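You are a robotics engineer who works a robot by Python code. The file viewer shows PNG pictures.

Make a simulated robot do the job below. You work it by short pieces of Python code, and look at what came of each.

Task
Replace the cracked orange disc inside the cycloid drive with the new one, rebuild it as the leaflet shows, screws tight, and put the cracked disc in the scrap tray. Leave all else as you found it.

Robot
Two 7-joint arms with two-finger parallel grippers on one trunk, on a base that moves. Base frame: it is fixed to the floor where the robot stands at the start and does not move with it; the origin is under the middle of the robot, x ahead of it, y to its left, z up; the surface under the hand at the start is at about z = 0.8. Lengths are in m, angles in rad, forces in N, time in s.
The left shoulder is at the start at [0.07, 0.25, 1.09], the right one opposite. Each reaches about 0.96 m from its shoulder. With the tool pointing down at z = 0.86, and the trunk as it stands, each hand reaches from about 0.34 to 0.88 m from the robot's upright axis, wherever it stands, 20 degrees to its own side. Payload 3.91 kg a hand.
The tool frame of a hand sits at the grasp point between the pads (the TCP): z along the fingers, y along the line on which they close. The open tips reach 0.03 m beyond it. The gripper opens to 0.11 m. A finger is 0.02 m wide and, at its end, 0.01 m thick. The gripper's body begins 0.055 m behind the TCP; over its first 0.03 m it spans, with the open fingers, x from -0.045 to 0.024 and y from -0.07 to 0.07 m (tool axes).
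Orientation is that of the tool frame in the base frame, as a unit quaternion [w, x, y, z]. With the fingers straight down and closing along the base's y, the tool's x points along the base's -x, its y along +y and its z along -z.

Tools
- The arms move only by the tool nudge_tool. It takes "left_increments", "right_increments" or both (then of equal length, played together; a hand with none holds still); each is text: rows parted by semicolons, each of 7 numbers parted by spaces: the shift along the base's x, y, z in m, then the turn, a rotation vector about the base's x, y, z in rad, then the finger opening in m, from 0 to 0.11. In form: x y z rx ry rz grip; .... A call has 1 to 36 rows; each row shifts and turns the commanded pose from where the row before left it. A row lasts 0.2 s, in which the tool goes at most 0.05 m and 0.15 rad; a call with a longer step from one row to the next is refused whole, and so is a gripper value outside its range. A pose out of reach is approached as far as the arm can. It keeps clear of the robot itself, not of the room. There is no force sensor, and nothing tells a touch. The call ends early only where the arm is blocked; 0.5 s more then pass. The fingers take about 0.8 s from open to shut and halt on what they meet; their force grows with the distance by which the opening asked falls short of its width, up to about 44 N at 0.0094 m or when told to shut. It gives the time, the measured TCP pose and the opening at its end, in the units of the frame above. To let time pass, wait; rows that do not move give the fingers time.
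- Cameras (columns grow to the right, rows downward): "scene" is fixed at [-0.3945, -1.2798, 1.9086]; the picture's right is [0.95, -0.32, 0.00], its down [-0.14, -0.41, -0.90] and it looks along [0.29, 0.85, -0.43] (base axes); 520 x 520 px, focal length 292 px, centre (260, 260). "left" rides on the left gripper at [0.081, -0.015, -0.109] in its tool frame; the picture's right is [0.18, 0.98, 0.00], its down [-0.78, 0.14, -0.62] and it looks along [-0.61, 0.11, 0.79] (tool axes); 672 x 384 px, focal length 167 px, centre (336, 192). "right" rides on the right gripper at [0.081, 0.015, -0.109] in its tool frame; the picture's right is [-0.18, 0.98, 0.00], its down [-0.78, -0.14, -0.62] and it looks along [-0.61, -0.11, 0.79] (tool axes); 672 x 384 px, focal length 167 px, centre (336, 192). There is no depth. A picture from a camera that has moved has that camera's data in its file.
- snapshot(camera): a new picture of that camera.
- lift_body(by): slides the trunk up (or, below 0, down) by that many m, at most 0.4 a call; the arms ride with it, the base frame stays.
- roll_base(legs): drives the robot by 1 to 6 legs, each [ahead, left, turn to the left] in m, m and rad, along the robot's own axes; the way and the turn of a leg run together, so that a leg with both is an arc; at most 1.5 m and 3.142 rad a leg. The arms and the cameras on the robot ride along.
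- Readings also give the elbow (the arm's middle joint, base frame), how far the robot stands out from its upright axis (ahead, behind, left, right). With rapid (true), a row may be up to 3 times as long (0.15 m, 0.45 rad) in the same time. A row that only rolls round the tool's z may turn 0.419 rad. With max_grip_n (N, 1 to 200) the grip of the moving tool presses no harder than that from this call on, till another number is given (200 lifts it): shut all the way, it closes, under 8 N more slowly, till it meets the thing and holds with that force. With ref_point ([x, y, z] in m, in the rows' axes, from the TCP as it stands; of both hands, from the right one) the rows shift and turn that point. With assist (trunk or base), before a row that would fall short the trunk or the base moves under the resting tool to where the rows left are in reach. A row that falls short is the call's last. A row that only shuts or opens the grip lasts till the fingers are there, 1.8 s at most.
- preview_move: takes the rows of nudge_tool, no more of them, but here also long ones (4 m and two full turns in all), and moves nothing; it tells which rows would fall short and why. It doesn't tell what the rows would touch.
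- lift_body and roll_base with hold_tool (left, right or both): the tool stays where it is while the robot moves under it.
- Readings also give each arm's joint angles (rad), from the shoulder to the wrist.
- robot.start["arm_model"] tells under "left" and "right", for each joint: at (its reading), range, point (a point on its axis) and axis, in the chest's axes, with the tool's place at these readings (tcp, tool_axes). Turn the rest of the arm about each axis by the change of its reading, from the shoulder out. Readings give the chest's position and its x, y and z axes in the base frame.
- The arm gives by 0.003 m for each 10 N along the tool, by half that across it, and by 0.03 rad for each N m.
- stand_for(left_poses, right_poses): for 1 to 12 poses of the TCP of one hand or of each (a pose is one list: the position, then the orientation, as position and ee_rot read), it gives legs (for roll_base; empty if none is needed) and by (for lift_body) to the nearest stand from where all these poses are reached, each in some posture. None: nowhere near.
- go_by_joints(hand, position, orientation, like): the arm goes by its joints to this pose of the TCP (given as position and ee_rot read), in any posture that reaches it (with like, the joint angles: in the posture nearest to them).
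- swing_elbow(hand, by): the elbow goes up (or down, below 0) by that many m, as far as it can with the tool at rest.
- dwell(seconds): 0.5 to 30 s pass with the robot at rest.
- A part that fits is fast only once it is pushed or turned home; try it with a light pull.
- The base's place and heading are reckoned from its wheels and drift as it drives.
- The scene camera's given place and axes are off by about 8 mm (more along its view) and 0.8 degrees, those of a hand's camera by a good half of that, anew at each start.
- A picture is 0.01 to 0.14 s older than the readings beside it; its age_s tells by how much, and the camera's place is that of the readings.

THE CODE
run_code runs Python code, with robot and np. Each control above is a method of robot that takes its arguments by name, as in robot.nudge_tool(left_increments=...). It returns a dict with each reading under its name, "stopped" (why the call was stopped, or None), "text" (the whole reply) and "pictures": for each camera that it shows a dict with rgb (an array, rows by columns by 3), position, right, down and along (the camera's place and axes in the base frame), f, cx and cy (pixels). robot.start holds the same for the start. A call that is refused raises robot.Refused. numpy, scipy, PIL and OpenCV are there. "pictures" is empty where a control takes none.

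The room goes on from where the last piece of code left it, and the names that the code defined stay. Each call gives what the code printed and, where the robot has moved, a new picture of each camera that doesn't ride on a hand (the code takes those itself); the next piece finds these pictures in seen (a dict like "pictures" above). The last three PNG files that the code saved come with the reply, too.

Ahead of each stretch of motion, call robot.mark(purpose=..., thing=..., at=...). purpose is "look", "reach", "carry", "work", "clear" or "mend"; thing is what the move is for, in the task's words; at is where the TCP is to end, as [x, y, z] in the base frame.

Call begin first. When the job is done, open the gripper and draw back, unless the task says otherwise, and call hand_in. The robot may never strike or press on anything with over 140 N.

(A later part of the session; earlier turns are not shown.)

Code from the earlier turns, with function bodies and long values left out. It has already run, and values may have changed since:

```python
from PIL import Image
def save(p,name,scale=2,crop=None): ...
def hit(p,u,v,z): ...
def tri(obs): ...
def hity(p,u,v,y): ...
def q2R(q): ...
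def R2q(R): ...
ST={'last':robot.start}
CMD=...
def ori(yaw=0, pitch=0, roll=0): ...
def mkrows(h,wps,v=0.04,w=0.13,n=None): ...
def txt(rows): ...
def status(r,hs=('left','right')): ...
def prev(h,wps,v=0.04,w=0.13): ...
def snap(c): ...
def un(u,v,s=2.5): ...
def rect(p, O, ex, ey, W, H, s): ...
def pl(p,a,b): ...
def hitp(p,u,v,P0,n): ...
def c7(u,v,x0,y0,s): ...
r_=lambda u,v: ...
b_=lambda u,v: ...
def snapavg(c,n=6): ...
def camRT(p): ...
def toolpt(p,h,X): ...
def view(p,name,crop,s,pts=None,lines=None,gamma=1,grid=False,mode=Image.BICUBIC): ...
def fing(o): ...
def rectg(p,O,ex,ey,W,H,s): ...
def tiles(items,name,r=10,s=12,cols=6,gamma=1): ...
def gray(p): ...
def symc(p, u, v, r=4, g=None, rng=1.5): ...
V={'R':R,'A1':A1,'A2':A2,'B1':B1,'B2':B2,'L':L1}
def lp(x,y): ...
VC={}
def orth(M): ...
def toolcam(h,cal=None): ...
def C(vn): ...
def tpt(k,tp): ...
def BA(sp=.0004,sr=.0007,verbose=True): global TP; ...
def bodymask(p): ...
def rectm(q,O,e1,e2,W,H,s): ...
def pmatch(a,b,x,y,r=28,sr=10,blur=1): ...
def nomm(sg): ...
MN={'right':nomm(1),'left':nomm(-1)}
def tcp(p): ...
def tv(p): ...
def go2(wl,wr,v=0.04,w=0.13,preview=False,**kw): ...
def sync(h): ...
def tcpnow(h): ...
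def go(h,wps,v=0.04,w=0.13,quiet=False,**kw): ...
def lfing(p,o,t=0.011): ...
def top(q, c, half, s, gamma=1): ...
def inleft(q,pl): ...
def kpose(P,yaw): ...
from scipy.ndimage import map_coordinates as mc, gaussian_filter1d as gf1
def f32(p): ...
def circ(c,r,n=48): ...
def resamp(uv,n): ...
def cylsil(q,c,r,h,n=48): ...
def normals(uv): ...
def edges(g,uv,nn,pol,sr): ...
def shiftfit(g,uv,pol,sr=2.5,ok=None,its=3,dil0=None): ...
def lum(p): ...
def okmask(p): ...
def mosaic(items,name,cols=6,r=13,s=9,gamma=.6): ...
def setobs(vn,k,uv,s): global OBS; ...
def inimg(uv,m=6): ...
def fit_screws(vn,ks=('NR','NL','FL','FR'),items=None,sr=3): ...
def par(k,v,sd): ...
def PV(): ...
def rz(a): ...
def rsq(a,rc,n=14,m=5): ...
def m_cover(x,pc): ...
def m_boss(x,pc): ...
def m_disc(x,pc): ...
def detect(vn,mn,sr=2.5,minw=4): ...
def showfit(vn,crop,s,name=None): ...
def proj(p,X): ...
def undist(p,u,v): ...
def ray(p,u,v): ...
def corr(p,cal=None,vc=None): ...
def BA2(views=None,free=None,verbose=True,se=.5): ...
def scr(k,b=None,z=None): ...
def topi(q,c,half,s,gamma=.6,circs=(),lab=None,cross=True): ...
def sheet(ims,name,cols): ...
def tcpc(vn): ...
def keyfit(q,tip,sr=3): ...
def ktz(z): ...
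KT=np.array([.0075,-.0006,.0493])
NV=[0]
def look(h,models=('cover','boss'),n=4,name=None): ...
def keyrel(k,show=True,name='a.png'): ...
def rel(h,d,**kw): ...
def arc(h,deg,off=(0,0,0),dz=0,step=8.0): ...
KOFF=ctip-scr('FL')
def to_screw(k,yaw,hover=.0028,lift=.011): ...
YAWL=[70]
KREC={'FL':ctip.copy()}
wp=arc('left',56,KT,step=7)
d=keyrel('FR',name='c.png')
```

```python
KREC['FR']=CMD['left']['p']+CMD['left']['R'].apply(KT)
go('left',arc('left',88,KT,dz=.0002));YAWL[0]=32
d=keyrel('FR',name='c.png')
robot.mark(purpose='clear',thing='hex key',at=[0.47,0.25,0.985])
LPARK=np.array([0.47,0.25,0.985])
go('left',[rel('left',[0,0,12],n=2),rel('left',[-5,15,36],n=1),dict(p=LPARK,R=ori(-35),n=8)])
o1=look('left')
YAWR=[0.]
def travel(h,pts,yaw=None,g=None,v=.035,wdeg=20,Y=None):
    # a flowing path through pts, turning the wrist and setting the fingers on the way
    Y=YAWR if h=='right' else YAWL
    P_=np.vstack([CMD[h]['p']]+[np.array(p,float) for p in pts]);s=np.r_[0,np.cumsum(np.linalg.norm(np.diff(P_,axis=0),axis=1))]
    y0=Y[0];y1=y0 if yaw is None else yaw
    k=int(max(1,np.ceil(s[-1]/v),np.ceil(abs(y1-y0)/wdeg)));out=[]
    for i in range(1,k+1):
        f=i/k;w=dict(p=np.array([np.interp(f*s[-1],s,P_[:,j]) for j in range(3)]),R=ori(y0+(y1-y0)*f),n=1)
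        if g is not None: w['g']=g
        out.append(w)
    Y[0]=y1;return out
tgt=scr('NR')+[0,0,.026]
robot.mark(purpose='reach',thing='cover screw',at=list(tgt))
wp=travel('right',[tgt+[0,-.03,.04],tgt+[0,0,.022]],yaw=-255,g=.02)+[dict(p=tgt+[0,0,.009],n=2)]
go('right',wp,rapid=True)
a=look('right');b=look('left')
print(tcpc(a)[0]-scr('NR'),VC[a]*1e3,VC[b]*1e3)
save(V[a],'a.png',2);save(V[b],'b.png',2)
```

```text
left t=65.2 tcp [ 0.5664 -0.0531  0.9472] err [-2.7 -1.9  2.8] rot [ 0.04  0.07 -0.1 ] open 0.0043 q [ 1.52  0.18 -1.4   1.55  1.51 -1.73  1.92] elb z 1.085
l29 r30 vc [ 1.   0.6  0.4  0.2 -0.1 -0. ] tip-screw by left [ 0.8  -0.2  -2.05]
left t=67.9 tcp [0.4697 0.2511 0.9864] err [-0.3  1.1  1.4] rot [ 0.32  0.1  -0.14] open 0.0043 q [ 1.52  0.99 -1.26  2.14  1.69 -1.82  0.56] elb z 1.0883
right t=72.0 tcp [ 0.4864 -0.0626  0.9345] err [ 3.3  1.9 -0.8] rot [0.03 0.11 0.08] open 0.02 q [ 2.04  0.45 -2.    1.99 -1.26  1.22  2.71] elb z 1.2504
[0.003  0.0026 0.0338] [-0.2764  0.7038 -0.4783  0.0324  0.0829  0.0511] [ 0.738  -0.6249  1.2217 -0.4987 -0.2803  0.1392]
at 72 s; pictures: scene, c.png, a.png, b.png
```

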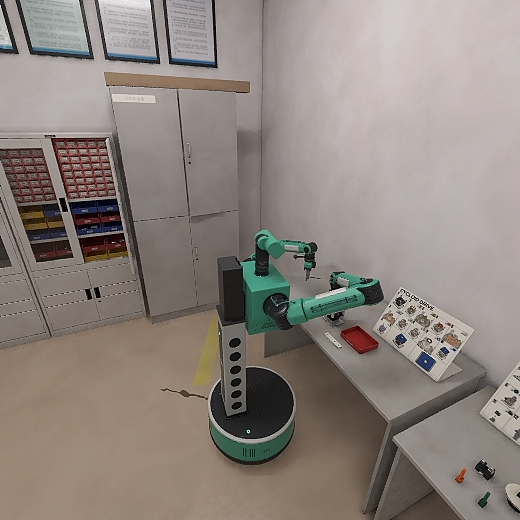

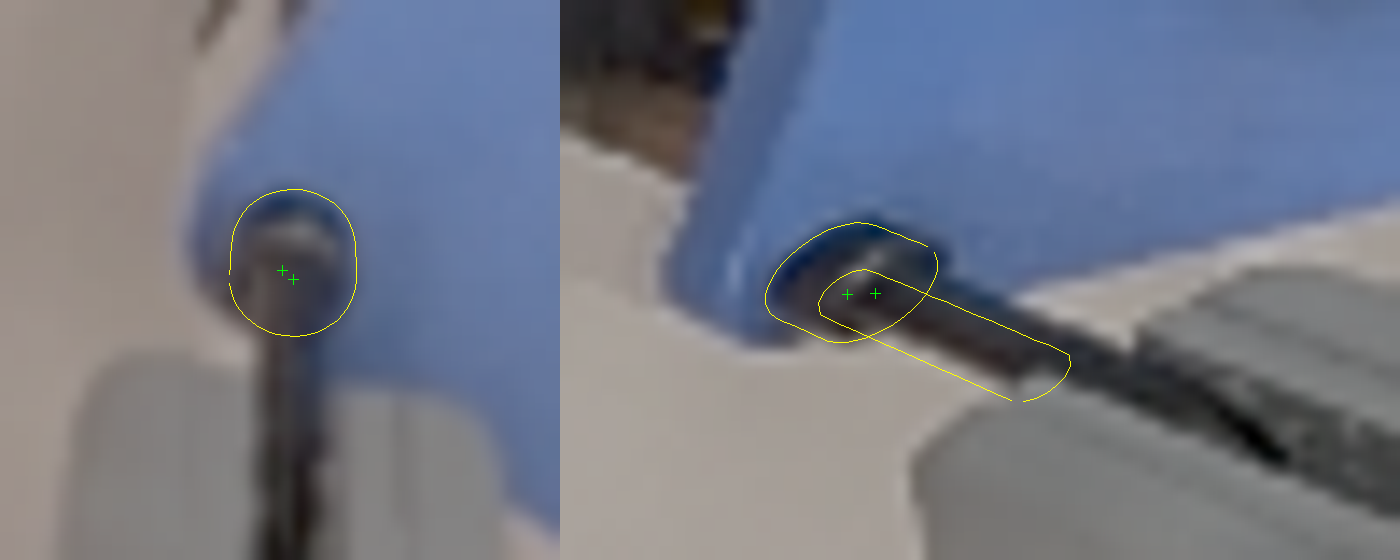

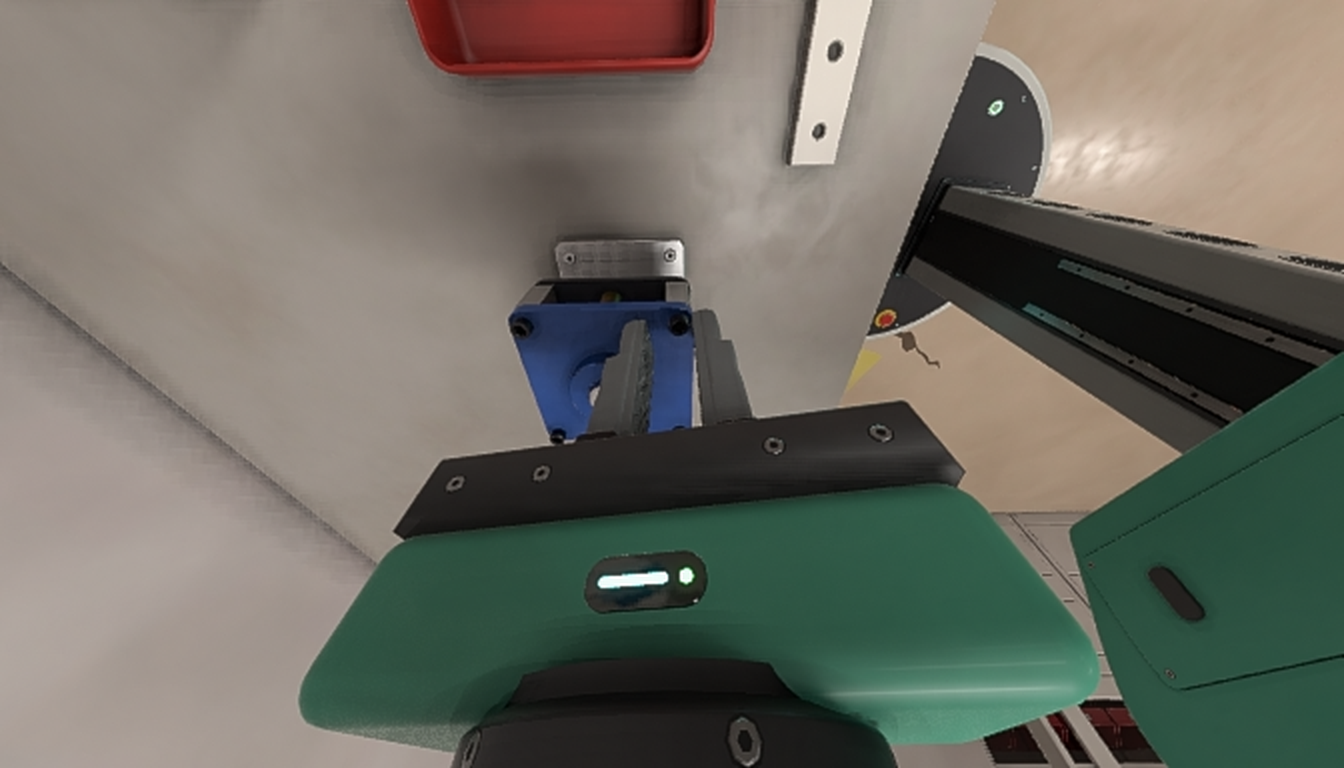

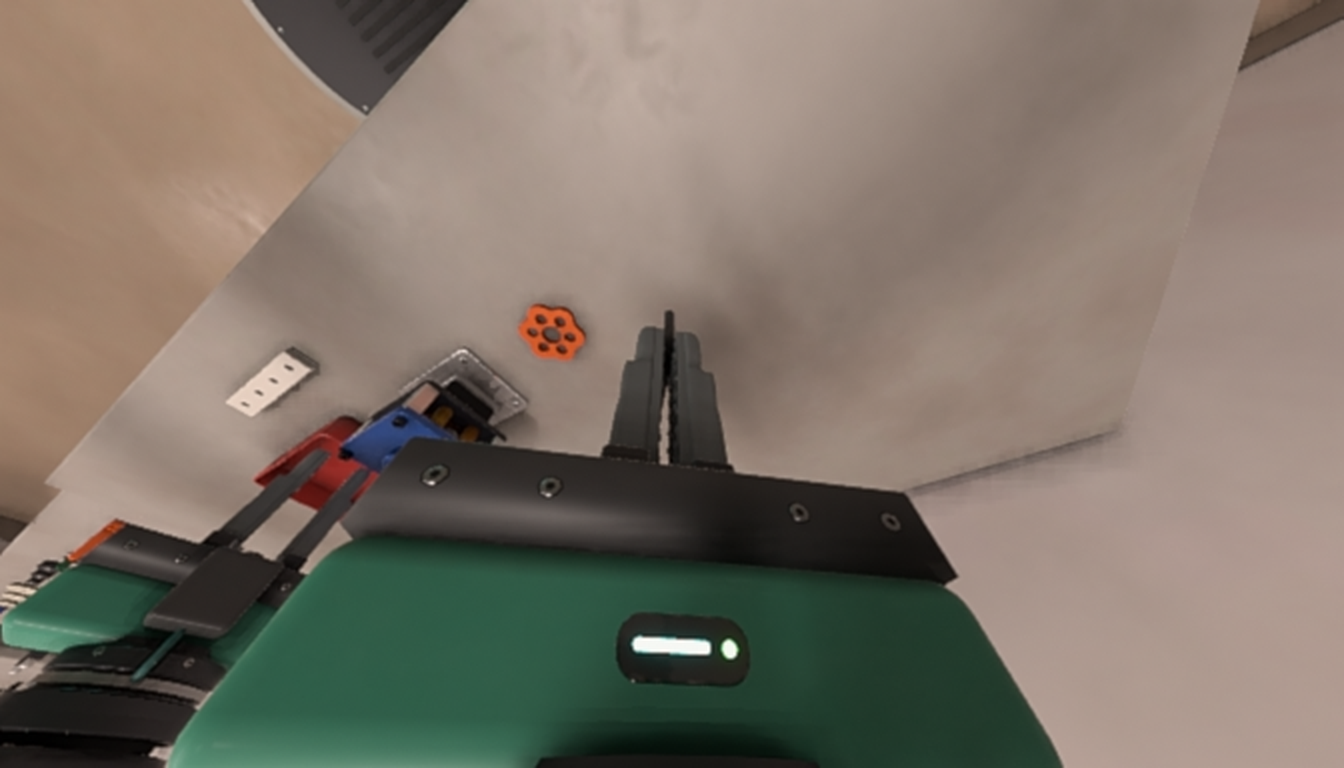

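```python
def simcam(h,p,R_):
    Rc=R_.as_matrix()@MN[h][0];return corr(dict(cam=h,position=np.array(p)+R_.apply(MN[h][1]),right=Rc[:,0],down=Rc[:,1],along=Rc[:,2],f=167.1,cx=336.,cy=192.))
cen=np.r_[PV()['drv'][:2],0]
box=np.array([cen+rz(PV()['drv'][2])@[sx*.046,sy*.046,z] for sx in(1,-1) for sy in(1,-1) for z in(.86,.915)])
okl=okmask(V[b])
res=[]
for x in(.48,.52,.56,.60):
  for y in(.22,.24):
    for z in(.93,.96,.99):
      for yaw in(-10,0,10,20):
       for roll in(0,-15,-30):
        R_=ori(yaw,0,roll);q=simcam('left',[x,y,z],R_);uv=proj(q,box)
        if uv.min()<4 or uv[:,0].max()>668 or not okl(uv).all(): continue
        c=cen+[0,0,.88];u0=proj(q,c);J=np.array([np.linalg.norm(proj(q,c+e*.001)-u0) for e in np.eye(3)])
        res.append((J[2]*J[0],x,y,z,yaw,roll,J.round(2),u0.round(),q['position'].round(3)))
res.sort(key=lambda r:-r[0])
for r in res[:6]: print(r)
for r in [r for r in res if r[5]==0][:6]: print(r)
```

```text
(np.float64(1.0917873213428606), 0.56, 0.24, 0.93, -10, -15, array([1.08, 0.6 , 1.01]), array([135., 108.]), array([0.481, 0.269, 1.033]))
(np.float64(1.0730335404463327), 0.52, 0.24, 0.93, 0, -15, array([1.04, 0.73, 1.03]), array([134., 103.]), array([0.437, 0.255, 1.033]))
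(np.float64(1.0641786868142136), 0.56, 0.22, 0.93, -10, -15, array([1.08, 0.63, 0.99]), array([147., 108.]), array([0.481, 0.249, 1.033]))
(np.float64(1.0072430419890748), 0.52, 0.22, 0.93, 0, -15, array([1.02, 0.75, 0.99]), array([149., 107.]), array([0.437, 0.235, 1.033]))
(np.float64(0.9479012633464882), 0.48, 0.22, 0.93, 10, -15, array([0.94, 0.87, 1.01]), array([145., 104.]), array([0.396, 0.221, 1.033]))
(np.float64(0.8157765504530262), 0.56, 0.22, 0.93, 0, -30, array([0.97, 0.5 , 0.85]), array([200.,  70.]), array([0.477, 0.262, 1.026]))
(np.float64(0.7390087132498742), 0.52, 0.24, 0.99, -10, 0, array([0.94, 0.77, 0.79]), array([134., 139.]), array([0.437, 0.243, 1.094]))
(np.float64(0.7202704041335316), 0.48, 0.24, 0.99, 0, 0, array([0.89, 0.88, 0.81]), array([128., 134.]), array([0.397, 0.228, 1.094]))
(np.float64(0.7143608427692896), 0.48, 0.24, 0.96, -10, 0, array([0.85, 0.76, 0.84]), array([135., 177.]), array([0.397, 0.243, 1.064]))
(np.float64(0.6719661026022383), 0.52, 0.22, 0.99, -10, 0, array([0.91, 0.77, 0.74]), array([149., 139.]), array([0.437, 0.223, 1.094]))
(np.float64(0.6523912526046064), 0.48, 0.22, 0.96, -10, 0, array([0.82, 0.76, 0.79]), array([150., 177.]), array([0.397, 0.223, 1.064]))
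(np.float64(0.6349577698599609), 0.48, 0.22, 0.99, 0, 0, array([0.85, 0.86, 0.75]), array([145., 137.]), array([0.397, 0.208, 1.094]))
at 72 s; pictures: none, as the robot has not moved
```

```python
LPARK=np.array([0.52,0.245,0.955]);RLP=ori(-3,0,-15)
go2([dict(p=LPARK,R=RLP,n=5)],[rel('right',[-3.0,-2.6,-3.5],n=3)]);YAWL[0]=-3
def scrrel(k,name='a.png',dz=0,obs=True):
    a=look('right');t,Rt=tcpc(a);qa=C(a);s=scr(k)+[0,0,dz]
    print(a,'vc',np.round(VC.get(a,np.zeros(6))*1e3,1),'tcp-screw',np.round((t-scr(k))*1e3,2))
    o=V[a]['read']['right_opening']
    ims=[np.array(view(qa,None,(312,142,364,182),14,gamma=.55,pts=[proj(qa,s),proj(qa,t+Rt.apply([0,0,(t[2]-s[2])]))],lines=[cylsil(qa,s,.0045,.005)]))]
    if obs:
        b=look('left');qb=C(b);u0=proj(qb,s).astype(int)
        fl=[proj(qb,t+Rt.apply([[sx*.01,sy*(o/2+.001),z] for sx,z in((1,0),(1,.03),(-1,.03),(-1,0))])) for sy in(1,-1)]
        ims.append(np.array(view(qb,None,(u0[0]-36,u0[1]-20,u0[0]+20,u0[1]+20),14,gamma=.6,pts=[proj(qb,s)],lines=[cylsil(qb,s,.0045,.005)]+fl)))
    if name: Image.fromarray(np.hstack(ims)).save(name)
    return t-scr(k)
d=scrrel('NR');save(V['l%d'%NV[0]],'b.png',2)
```

```text
left t=74.2 p [0.5178 0.2437 0.9571] err mm [-2.2 -1.3  2.1] rot err deg [-0.18 -0.06 -0.11] open 0.0043 q [ 1.417  1.018 -1.251  1.998  1.73  -1.562  0.93 ]
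right t=74.2 p [ 0.4818 -0.0687  0.9323] err mm [ 1.7 -1.6  0.5] rot err deg [-0.02  0.16 -0.05] open 0.02 q [ 2.03   0.452 -2.018  2.009 -1.276  1.197  2.717]
r34 vc [-0.2  0.9 -0.7  0.   0.1  0.1] tcp-screw [-0.44 -1.27 30.27]
at 74 s; pictures: scene, a.png, b.png
```

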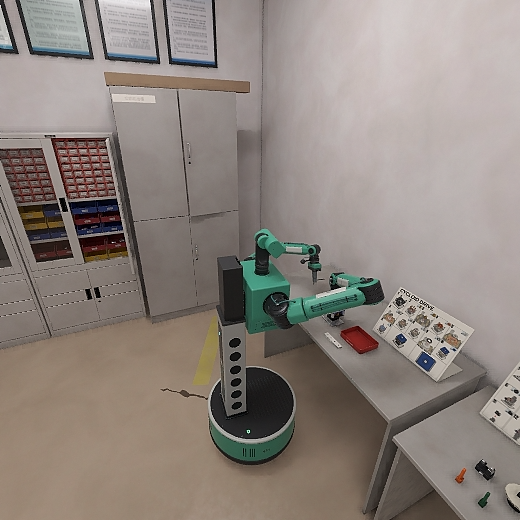

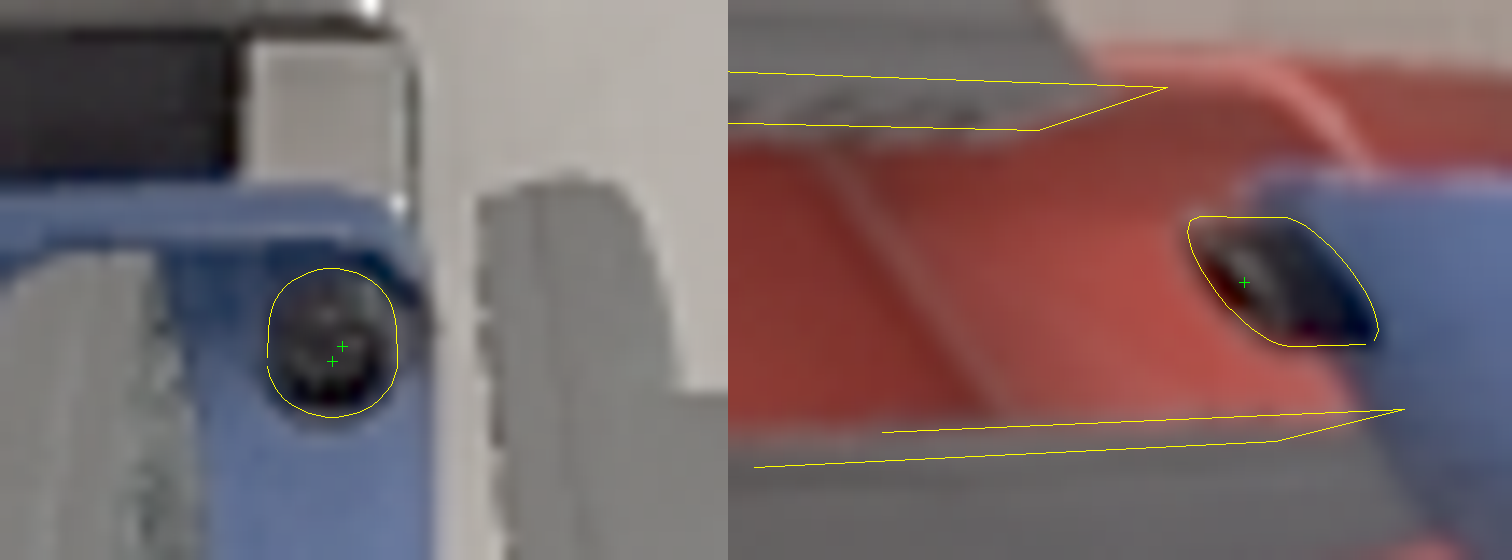

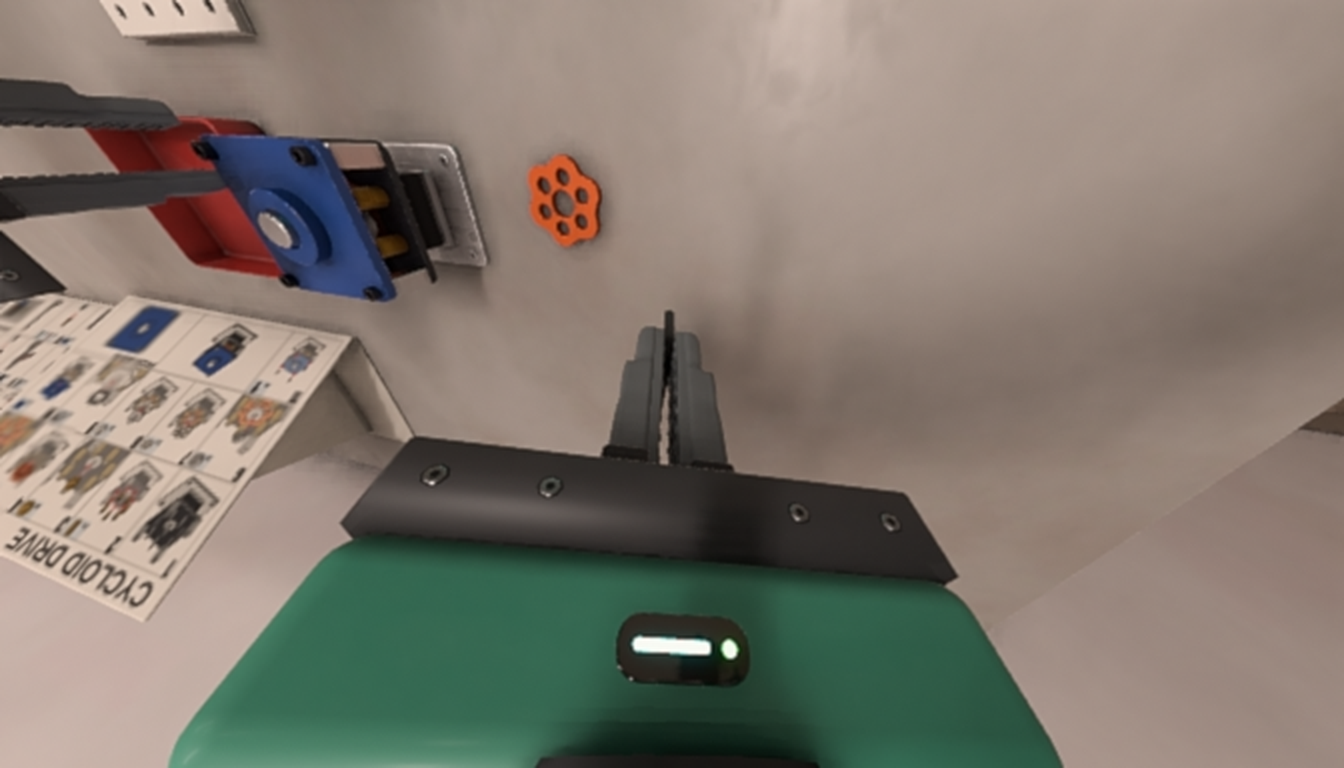

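```python
robot.mark(purpose='work',thing='cover screw (unscrew)',at=list(scr('NR')+[0,0,.026]))
go('right',[rel('right',[0.5,1.5,-4.6],n=2,g=.016),dict(g=.003,n=1)])
d=scrrel('NR',name='b.png')
def spin(deg,dz,g=None):
    k=int(np.ceil(abs(deg)/23.5));p0=CMD['right']['p'];y0=YAWR[0];YAWR[0]=y0+deg
    return [dict(p=p0+[0,0,dz*i/k],R=ori(y0+deg*i/k),n=1,**({} if g is None else {'g':g})) for i in range(1,k+1)]
go('right',spin(320,.0007),rapid=True)
d=scrrel('NR',dz=.001)
```

```text
right t=75.3 tcp [ 0.4832 -0.0638  0.9274] err [2.6 1.9 0.2] rot [ 0.    0.25 -0.03] open 0.0088 q [ 2.02  0.44 -2.02  2.   -1.28  1.19  2.72] elb z 1.2472
r36 vc [-0.2 -0.6 -1.  -0.2  0.1  0. ] tcp-screw [-0.12  0.15 26.07]
right t=78.5 tcp [ 0.4836 -0.0648  0.9276] err [ 3.   0.8 -0.3] rot [-0.11  0.43  0.23] open 0.0076 q [ 1.72  0.52 -1.68  2.   -1.47  1.48 -2.81] elb z 1.1511
r38 vc [-1.   0.4  0.1  0.1  0.1  0.2] tcp-screw [-0.48  0.16 27.46]
at 79 s; pictures: scene, b.png, a.png
```

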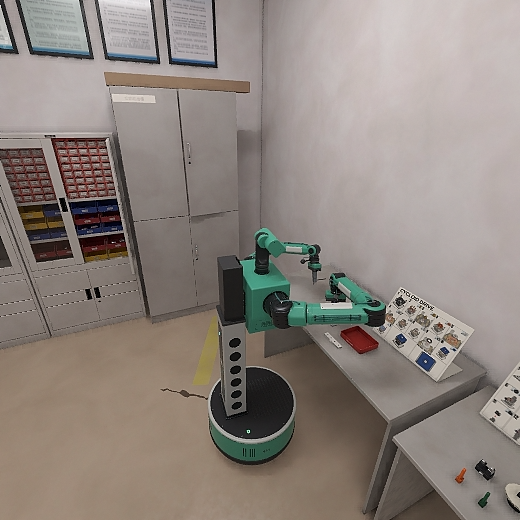

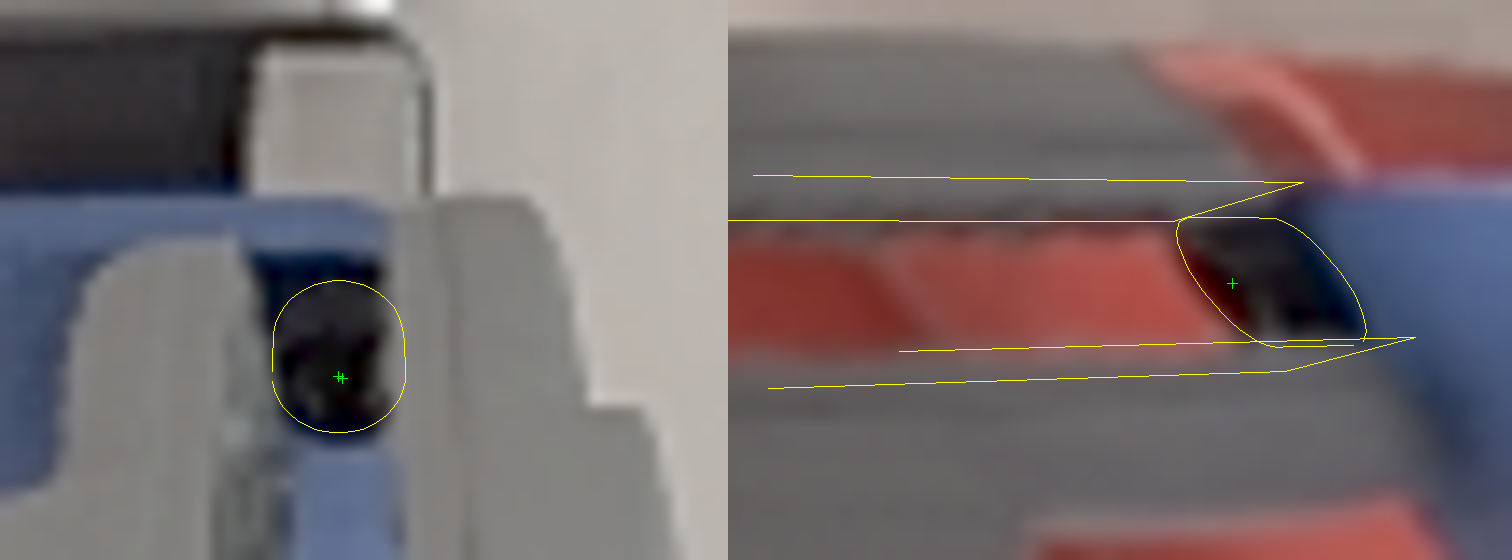

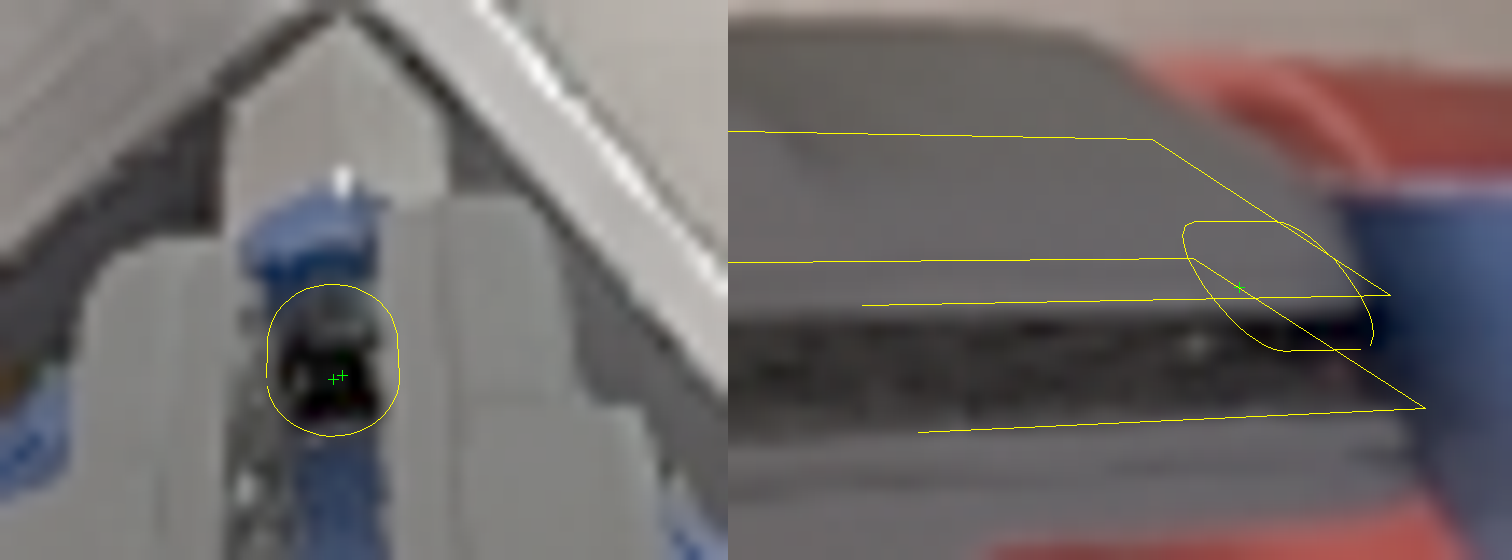

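```python
go('right',[dict(g=.016,n=1)]+spin(-320,0),rapid=True)
d=scrrel('NR',dz=.001)
u0=proj(C('l39'),scr('NR')).astype(int)
sheet([np.array(view(V[v],None,(u0[0]-26,u0[1]-14,u0[0]+20,u0[1]+14),14,gamma=.6)) for v in('l35','l%d'%NV[0])],'b.png',1)
```

```text
right t=82.8 tcp [ 0.4837 -0.065   0.9281] err [3.  0.6 0.2] rot [0.04 0.09 0.06] open 0.0158 q [ 1.96  0.47 -1.95  2.01 -1.33  1.25  2.74] elb z 1.229
r40 vc [-0.8  1.1 -1.2 -0.   0.2  0.1] tcp-screw [-0.28  0.64 26.57]
at 83 s; pictures: scene, a.png, b.png
```

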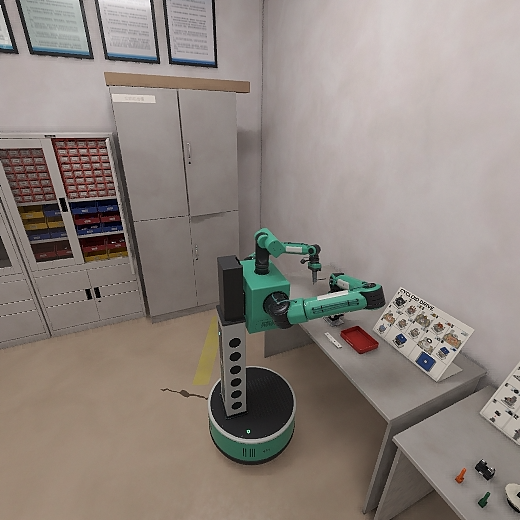

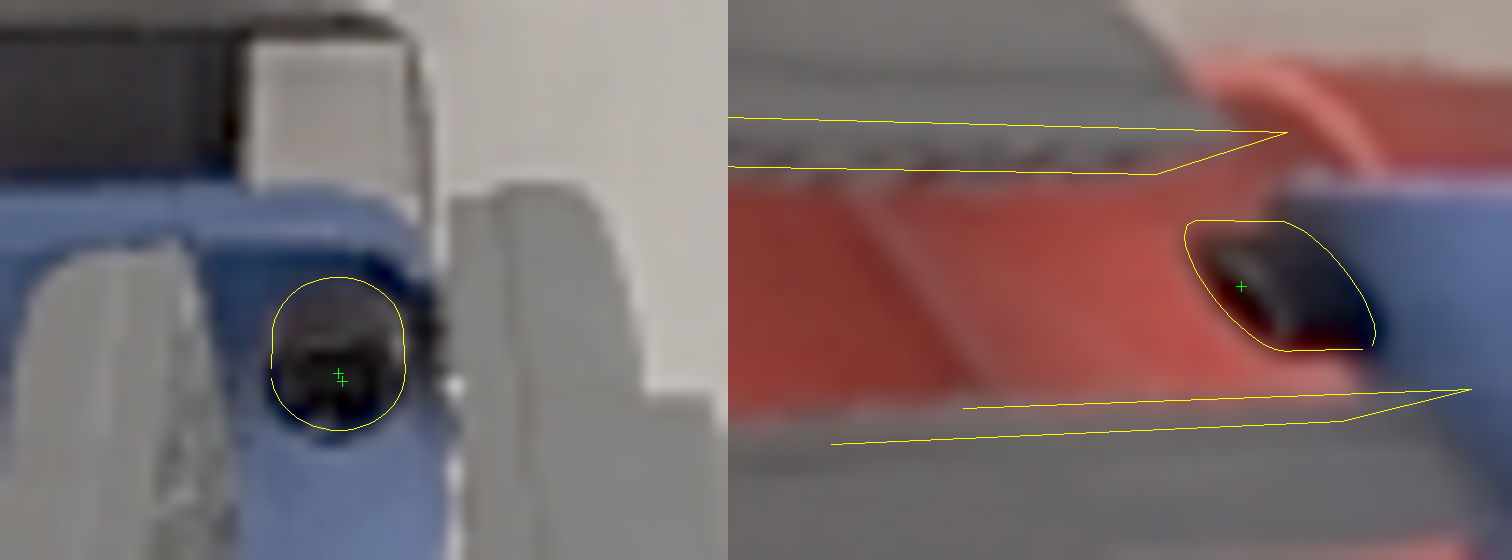

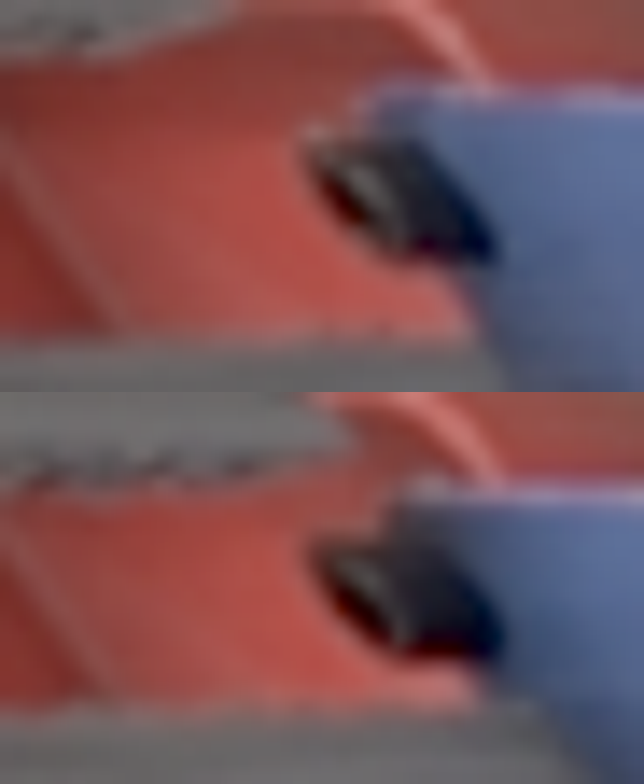

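```python
def scrh(vn,k,ref):
    # shift of a screw head's top against the rest of the cover, between two pictures of the resting left camera (mm)
    qa=C(ref);g0=lum(V[ref]);g1=lum(V[vn])
    def sh(c,r,msk=None):
        u=proj(qa,c);xs,ys=np.meshgrid(np.arange(-r,r+.1,.5),np.arange(-r,r+.1,.5));m=xs**2+ys**2<=r*r
        if msk is not None: m&=msk(xs,ys)
        xs,ys=xs[m],ys[m];t=mc(g0,[u[1]-.5+ys,u[0]-.5+xs],order=1);t=(t-t.mean())/t.std()
        def f(d):
            w=mc(g1,[u[1]-.5+ys+d[1],u[0]-.5+xs+d[0]],order=1);return -np.mean(t*(w-w.mean())/w.std())
        from scipy.optimize import minimize
        best=min(([dx,dy] for dx in np.arange(-12,4,.5) for dy in np.arange(-2,2.1,.5)),key=f)
        o=minimize(f,best,method='Nelder-Mead',options=dict(initial_simplex=np.array(best)+[[0,0],[.3,0],[0,.3]]));return o.x,-o.fun
    d0,c0=sh(np.r_[PV()['drv'][:2],.908],11);d1,c1=sh(scr(k),6.5,lambda x,y:x<2.5)
    J=proj(qa,scr(k)+[0,0,.001])-proj(qa,scr(k));return round(float((d1-d0)@J/(J@J)),2),round(c0,2),round(c1,2)
print(scrh('l41','NR','l35'))
def stroke(dz=.0007,back=True,deg=320,g=.003):
    wp=[dict(g=g,n=1)]+spin(deg,dz)
    go('right',wp,rapid=True)
    if back: go('right',[dict(g=.016,n=1)]+spin(-deg,0),rapid=True,quiet=True)
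stroke(dz=.0002);a=look('left');print(scrh(a,'NR','l35'))
stroke();d=scrrel('NR',dz=.0024);print(scrh('l%d'%NV[0],'NR','l35'))
```

```text
(0.5, np.float64(0.99), np.float64(0.98))
right t=86.5 tcp [ 0.4835 -0.0643  0.9285] err [2.9 1.3 0.4] rot [0.15 0.32 0.37] open 0.0079 q [ 1.72  0.52 -1.68  2.   -1.47  1.48 -2.81] elb z 1.1509
(1.32, np.float64(0.99), np.float64(0.97))
right t=93.9 tcp [ 0.482  -0.0653  0.9281] err [ 1.4  0.4 -0.7] rot [ 0.27 -0.13  0.54] open 0.0079 q [ 1.71  0.52 -1.68  2.01 -1.48  1.48 -2.81] elb z 1.1491
r43 vc [ 0.5  1.1  0.1  0.1 -0.1  0. ] tcp-screw [-1.33  1.38 28.36]
(2.15, np.float64(0.99), np.float64(0.96))
at 98 s; pictures: scene, a.png
```

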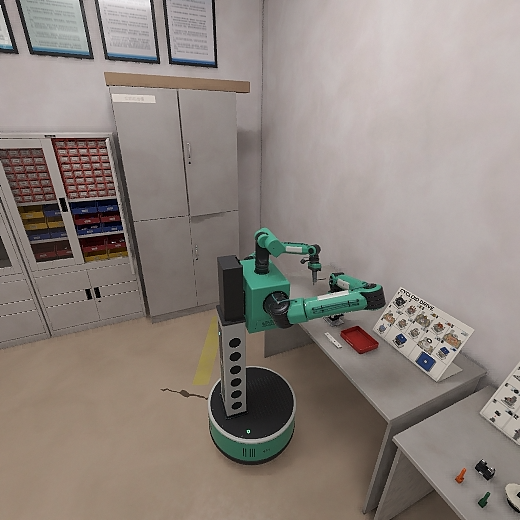

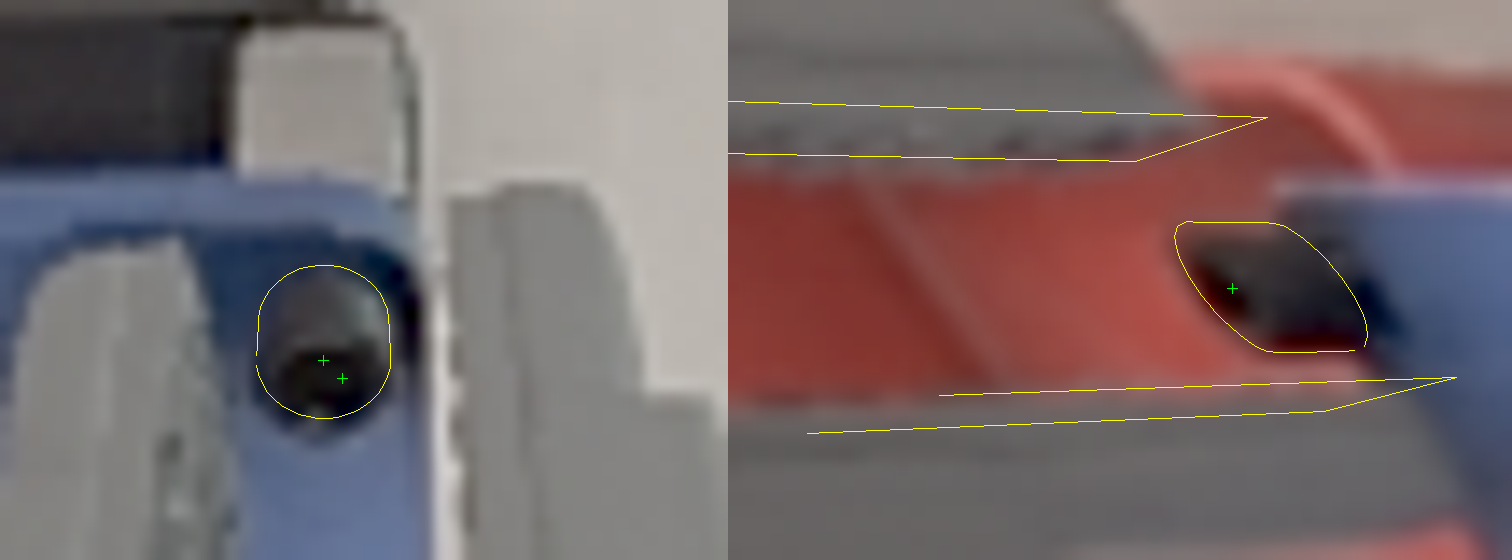

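```python
from scipy.optimize import minimize
def pshift(v0,v1,u,r,rx=(-14,6),ry=(-3,3),msk=None):
    g0=lum(V[v0]);g1=lum(V[v1])
    xs,ys=np.meshgrid(np.arange(-r,r+.1,.5),np.arange(-r,r+.1,.5));m=xs**2+ys**2<=r*r
    if msk is not None: m&=msk(xs,ys)
    xs,ys=xs[m],ys[m];t=mc(g0,[u[1]-.5+ys,u[0]-.5+xs],order=1);t=(t-t.mean())/t.std()
    def f(d):
        w=mc(g1,[u[1]-.5+ys+d[1],u[0]-.5+xs+d[0]],order=1);return -np.mean(t*(w-w.mean())/w.std())
    best=min(([dx,dy] for dx in np.arange(*rx,.5) for dy in np.arange(*ry,.5)),key=f)
    o=minimize(f,best,method='Nelder-Mead',options=dict(initial_simplex=np.array(best)+[[0,0],[.3,0],[0,.3]]));return o.x,-o.fun
def handh(vn,ref,k):
    # rise of the right hand against the cover between two left pictures at the same wrist angle (mm)
    q=C(ref);d0,c0=pshift(ref,vn,proj(q,np.r_[PV()['drv'][:2],.908]),11,(-3,3))
    t,Rt=tcpc(ref.replace('l','r') if False else REFR[ref]);X=t+[0,0,0.004]
    d1,c1=pshift(ref,vn,proj(q,X),22);J=proj(q,X+[0,0,.001])-proj(q,X)
    return round(float((d1-d0)@J/(J@J)),2),round(c0,2),round(c1,2)
REFR={'l39':'r38'}
go('right',[rel('right',[1.2,-.6,0],n=1,g=.003),dict(n=1)]+[dict(w,p=w['p']+[.0012,-.0006,0]) for w in spin(320,.0007+.002)],rapid=True)
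d=scrrel('NR',dz=.003);print(handh('l%d'%NV[0],'l39','NR'))
```

```text
right t=102.1 tcp [ 0.4821 -0.0652  0.9308] err [ 0.3  1.  -0.7] rot [-0.01  0.49  0.41] open 0.008 q [ 1.7   0.52 -1.66  2.   -1.47  1.5  -2.81] elb z 1.1476
r45 vc [-0.1  0.1  0.3  0.  -0.   0. ] tcp-screw [-1.1  -0.52 30.79]
(3.28, np.float64(0.99), np.float64(0.99))
at 102 s; pictures: scene, a.png
```

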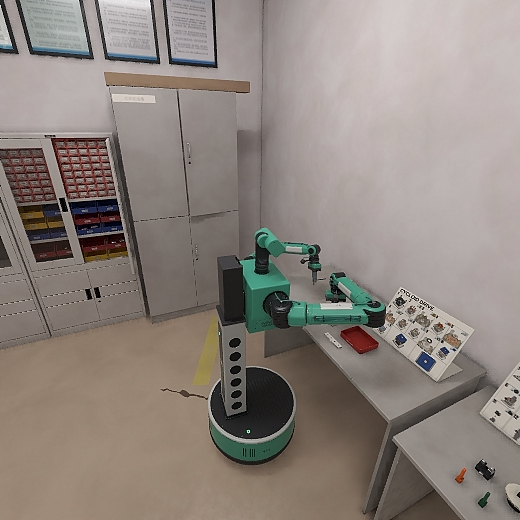

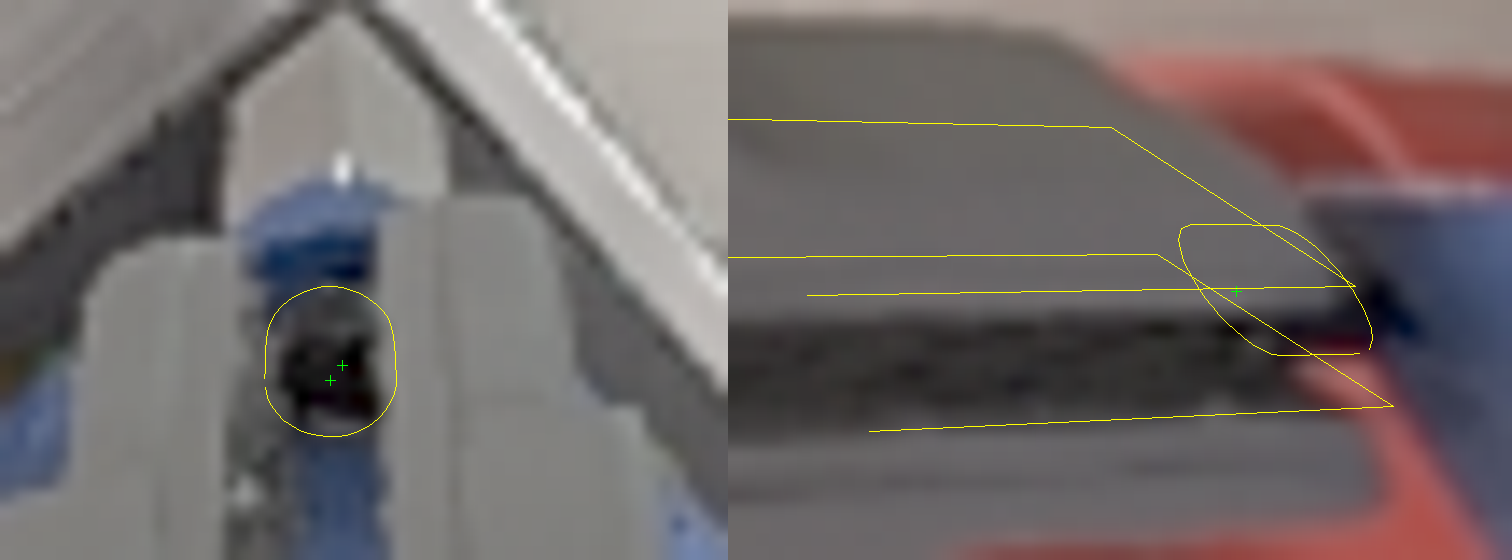

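```python
go('right',[rel('right',[0,0,2.0],n=2)])
d=scrrel('NR',dz=.003);print(handh('l%d'%NV[0],'l39','NR'))
sheet([np.array(view(V[v],None,(322,152,352,182),14,gamma=.45)) for v in('r38','r45','r%d'%(NV[0]-1))],'b.png',3)
```

```text
right t=102.5 tcp [ 0.482  -0.0652  0.9308] err [ 0.2  1.1 -2.7] rot [-0.07  0.47  0.35] open 0.008 q [ 1.71  0.52 -1.66  2.   -1.47  1.5  -2.81] elb z 1.1476
r47 vc [-0.  -0.   0.2  0.  -0.   0. ] tcp-screw [-1.12 -0.65 30.79]
(3.66, np.float64(1.0), np.float64(0.99))
at 103 s; pictures: scene, a.png, b.png
```

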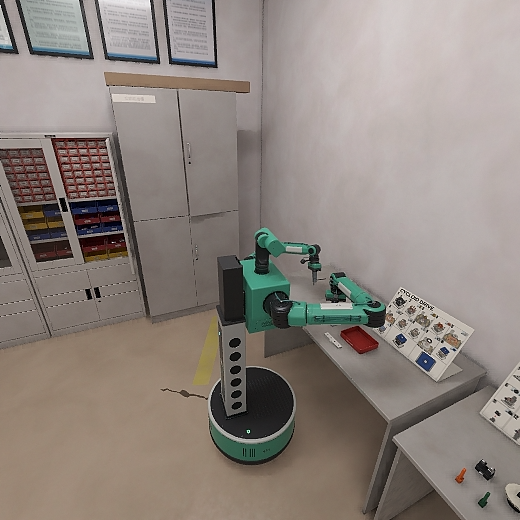

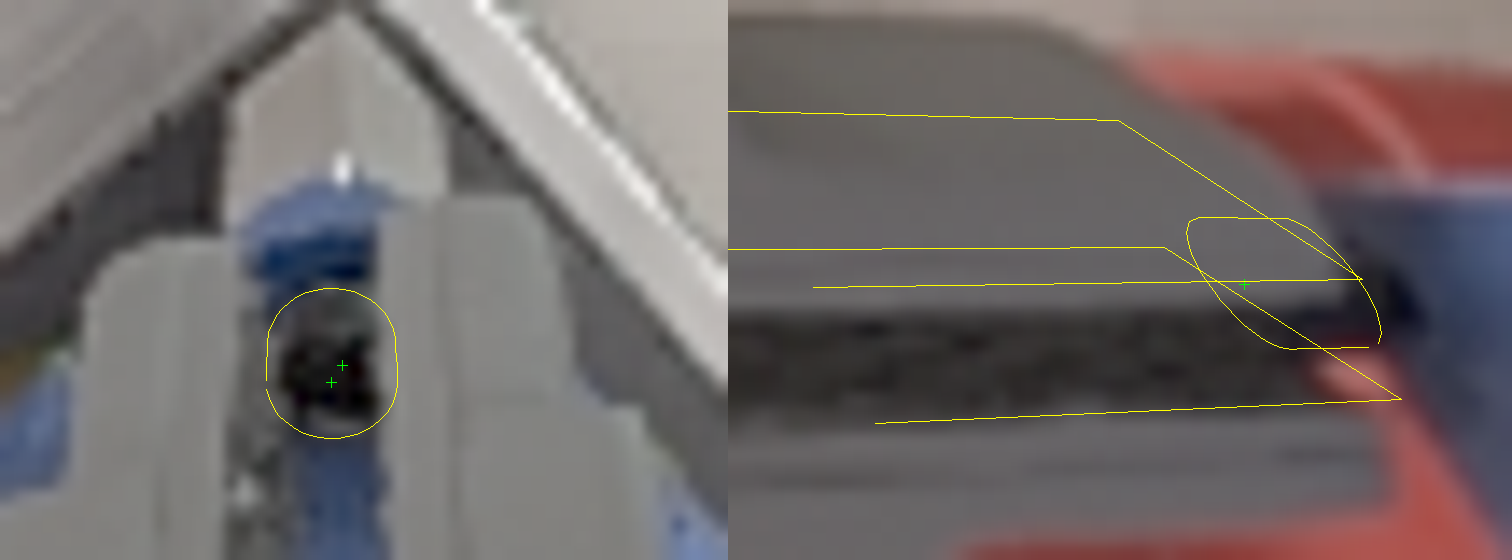

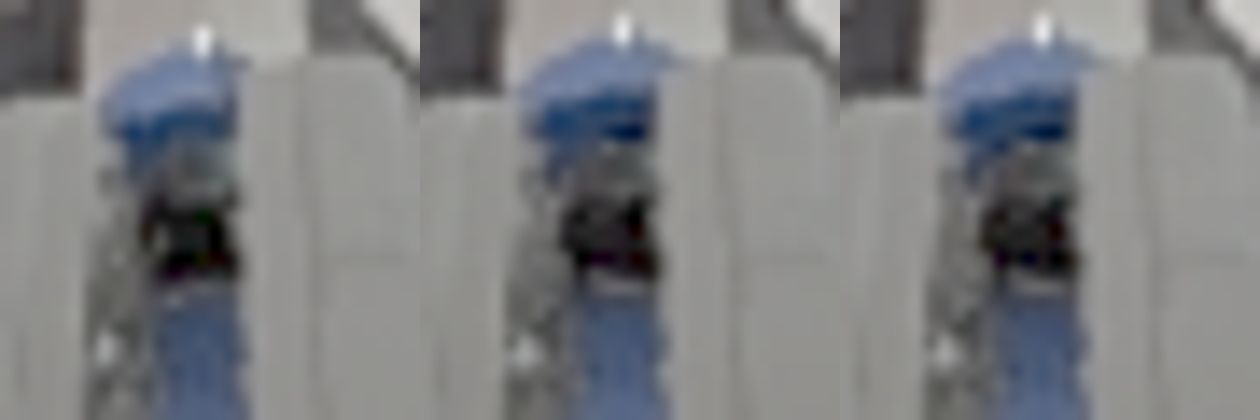

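```python
PULL=.004
def unscrew(k,first=False,maxn=3,z0=None):
    # enters with the head pinched and pulled (first=False), or with open fingers round the head (first=True)
    for i in range(maxn):
        if not first:
            go('right',[dict(g=.016,n=1)]+spin(-320,-PULL),rapid=True,quiet=True)
        first=False
        a=look('right',n=2);e=tcpc(a)[0]-scr(k);Rt=tcpc(a)[1];ly=Rt.apply([0,1,0]);c=-(e@ly)*ly*.7;c[2]=0
        print(' start',np.round(e*1e3,1))
        CMDp=CMD['right']['p']+c
        go('right',[dict(p=CMDp,g=.003,n=1),dict(n=1)]+[dict(w,p=w['p']+c) for w in spin(320,.00072+PULL)],rapid=True)
        a=look('right',n=2);e2=tcpc(a)[0]-scr(k);print(' end',np.round(e2*1e3,1),'rise',round((e2-e)[2]*1e3,1))
        NST[k]=NST.get(k,0)+1
        if (e2-e)[2]>.0036: return True
    return False
NST={'NR':4}
print(unscrew('NR',maxn=2),NST)
d=scrrel('NR',dz=.004);print(handh('l%d'%NV[0],'l39','NR'))
```

```text
start [ 0.3 -0.3 29.9]
right t=110.1 tcp [ 0.4839 -0.0651  0.9334] err [ 2.2  1.2 -0.9] rot [-0.02  0.26  0.44] open 0.0078 q [ 1.71  0.52 -1.66  2.   -1.47  1.5  -2.81] elb z 1.1499
 end [ 0.3  0.1 33.2] rise 3.3
 start [-0.   0.2 28.6]
right t=117.7 tcp [ 0.4836 -0.0631  0.9339] err [ 1.8  3.2 -1. ] rot [0.25 0.31 0.47] open 0.0077 q [ 1.7   0.53 -1.65  2.   -1.47  1.51 -2.81] elb z 1.148
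 end [ 0.5  1.3 33.6] rise 5.0
True {'NR': 6}
r53 vc [ 0.  -0.2 -0.  -0.  -0.  -0. ] tcp-screw [ 0.52  1.23 33.62]
(6.36, np.float64(0.99), np.float64(0.98))
at 118 s; pictures: scene, a.png
```

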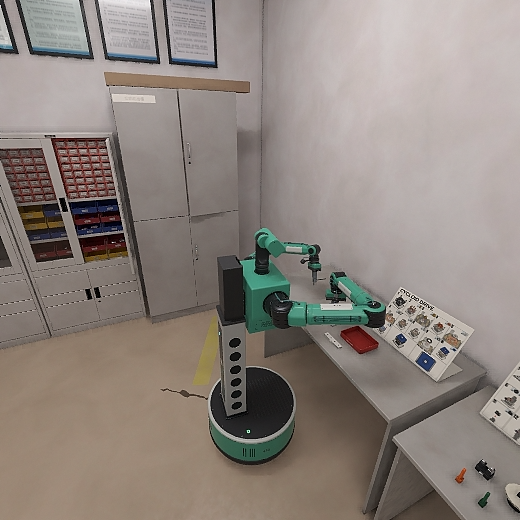

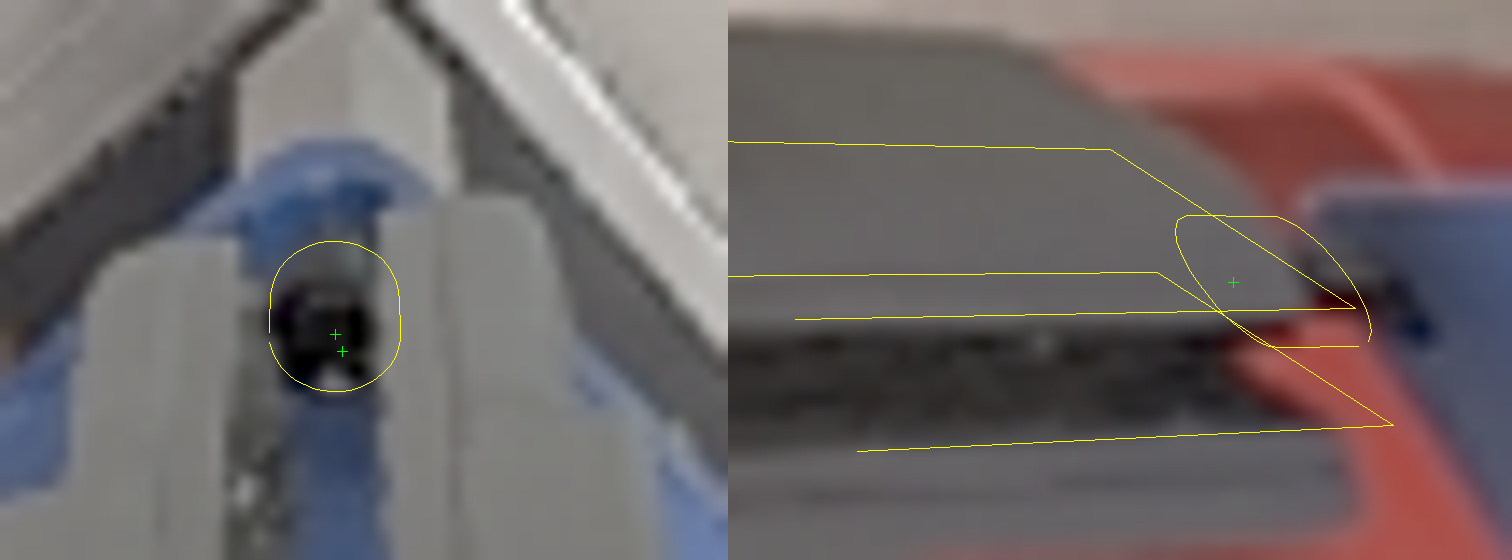

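```python
go('right',[dict(g=.016,n=1)]+spin(-320,-PULL),rapid=True)
d=scrrel('NR',dz=.0045);print(scrh('l%d'%NV[0],'NR','l35'))
```

```text
right t=121.4 tcp [ 0.4828 -0.0647  0.9298] err [ 1.   1.5 -1.1] rot [-0.14  0.24 -0.24] open 0.0157 q [ 1.95  0.47 -1.94  2.   -1.33  1.27  2.74] elb z 1.2275
r55 vc [ 0.5  0.9 -0.2  0.1 -0.  -0.1] tcp-screw [ 0.17  0.73 29.3 ]
(3.16, np.float64(0.99), np.float64(0.97))
at 121 s; pictures: scene, a.png
```

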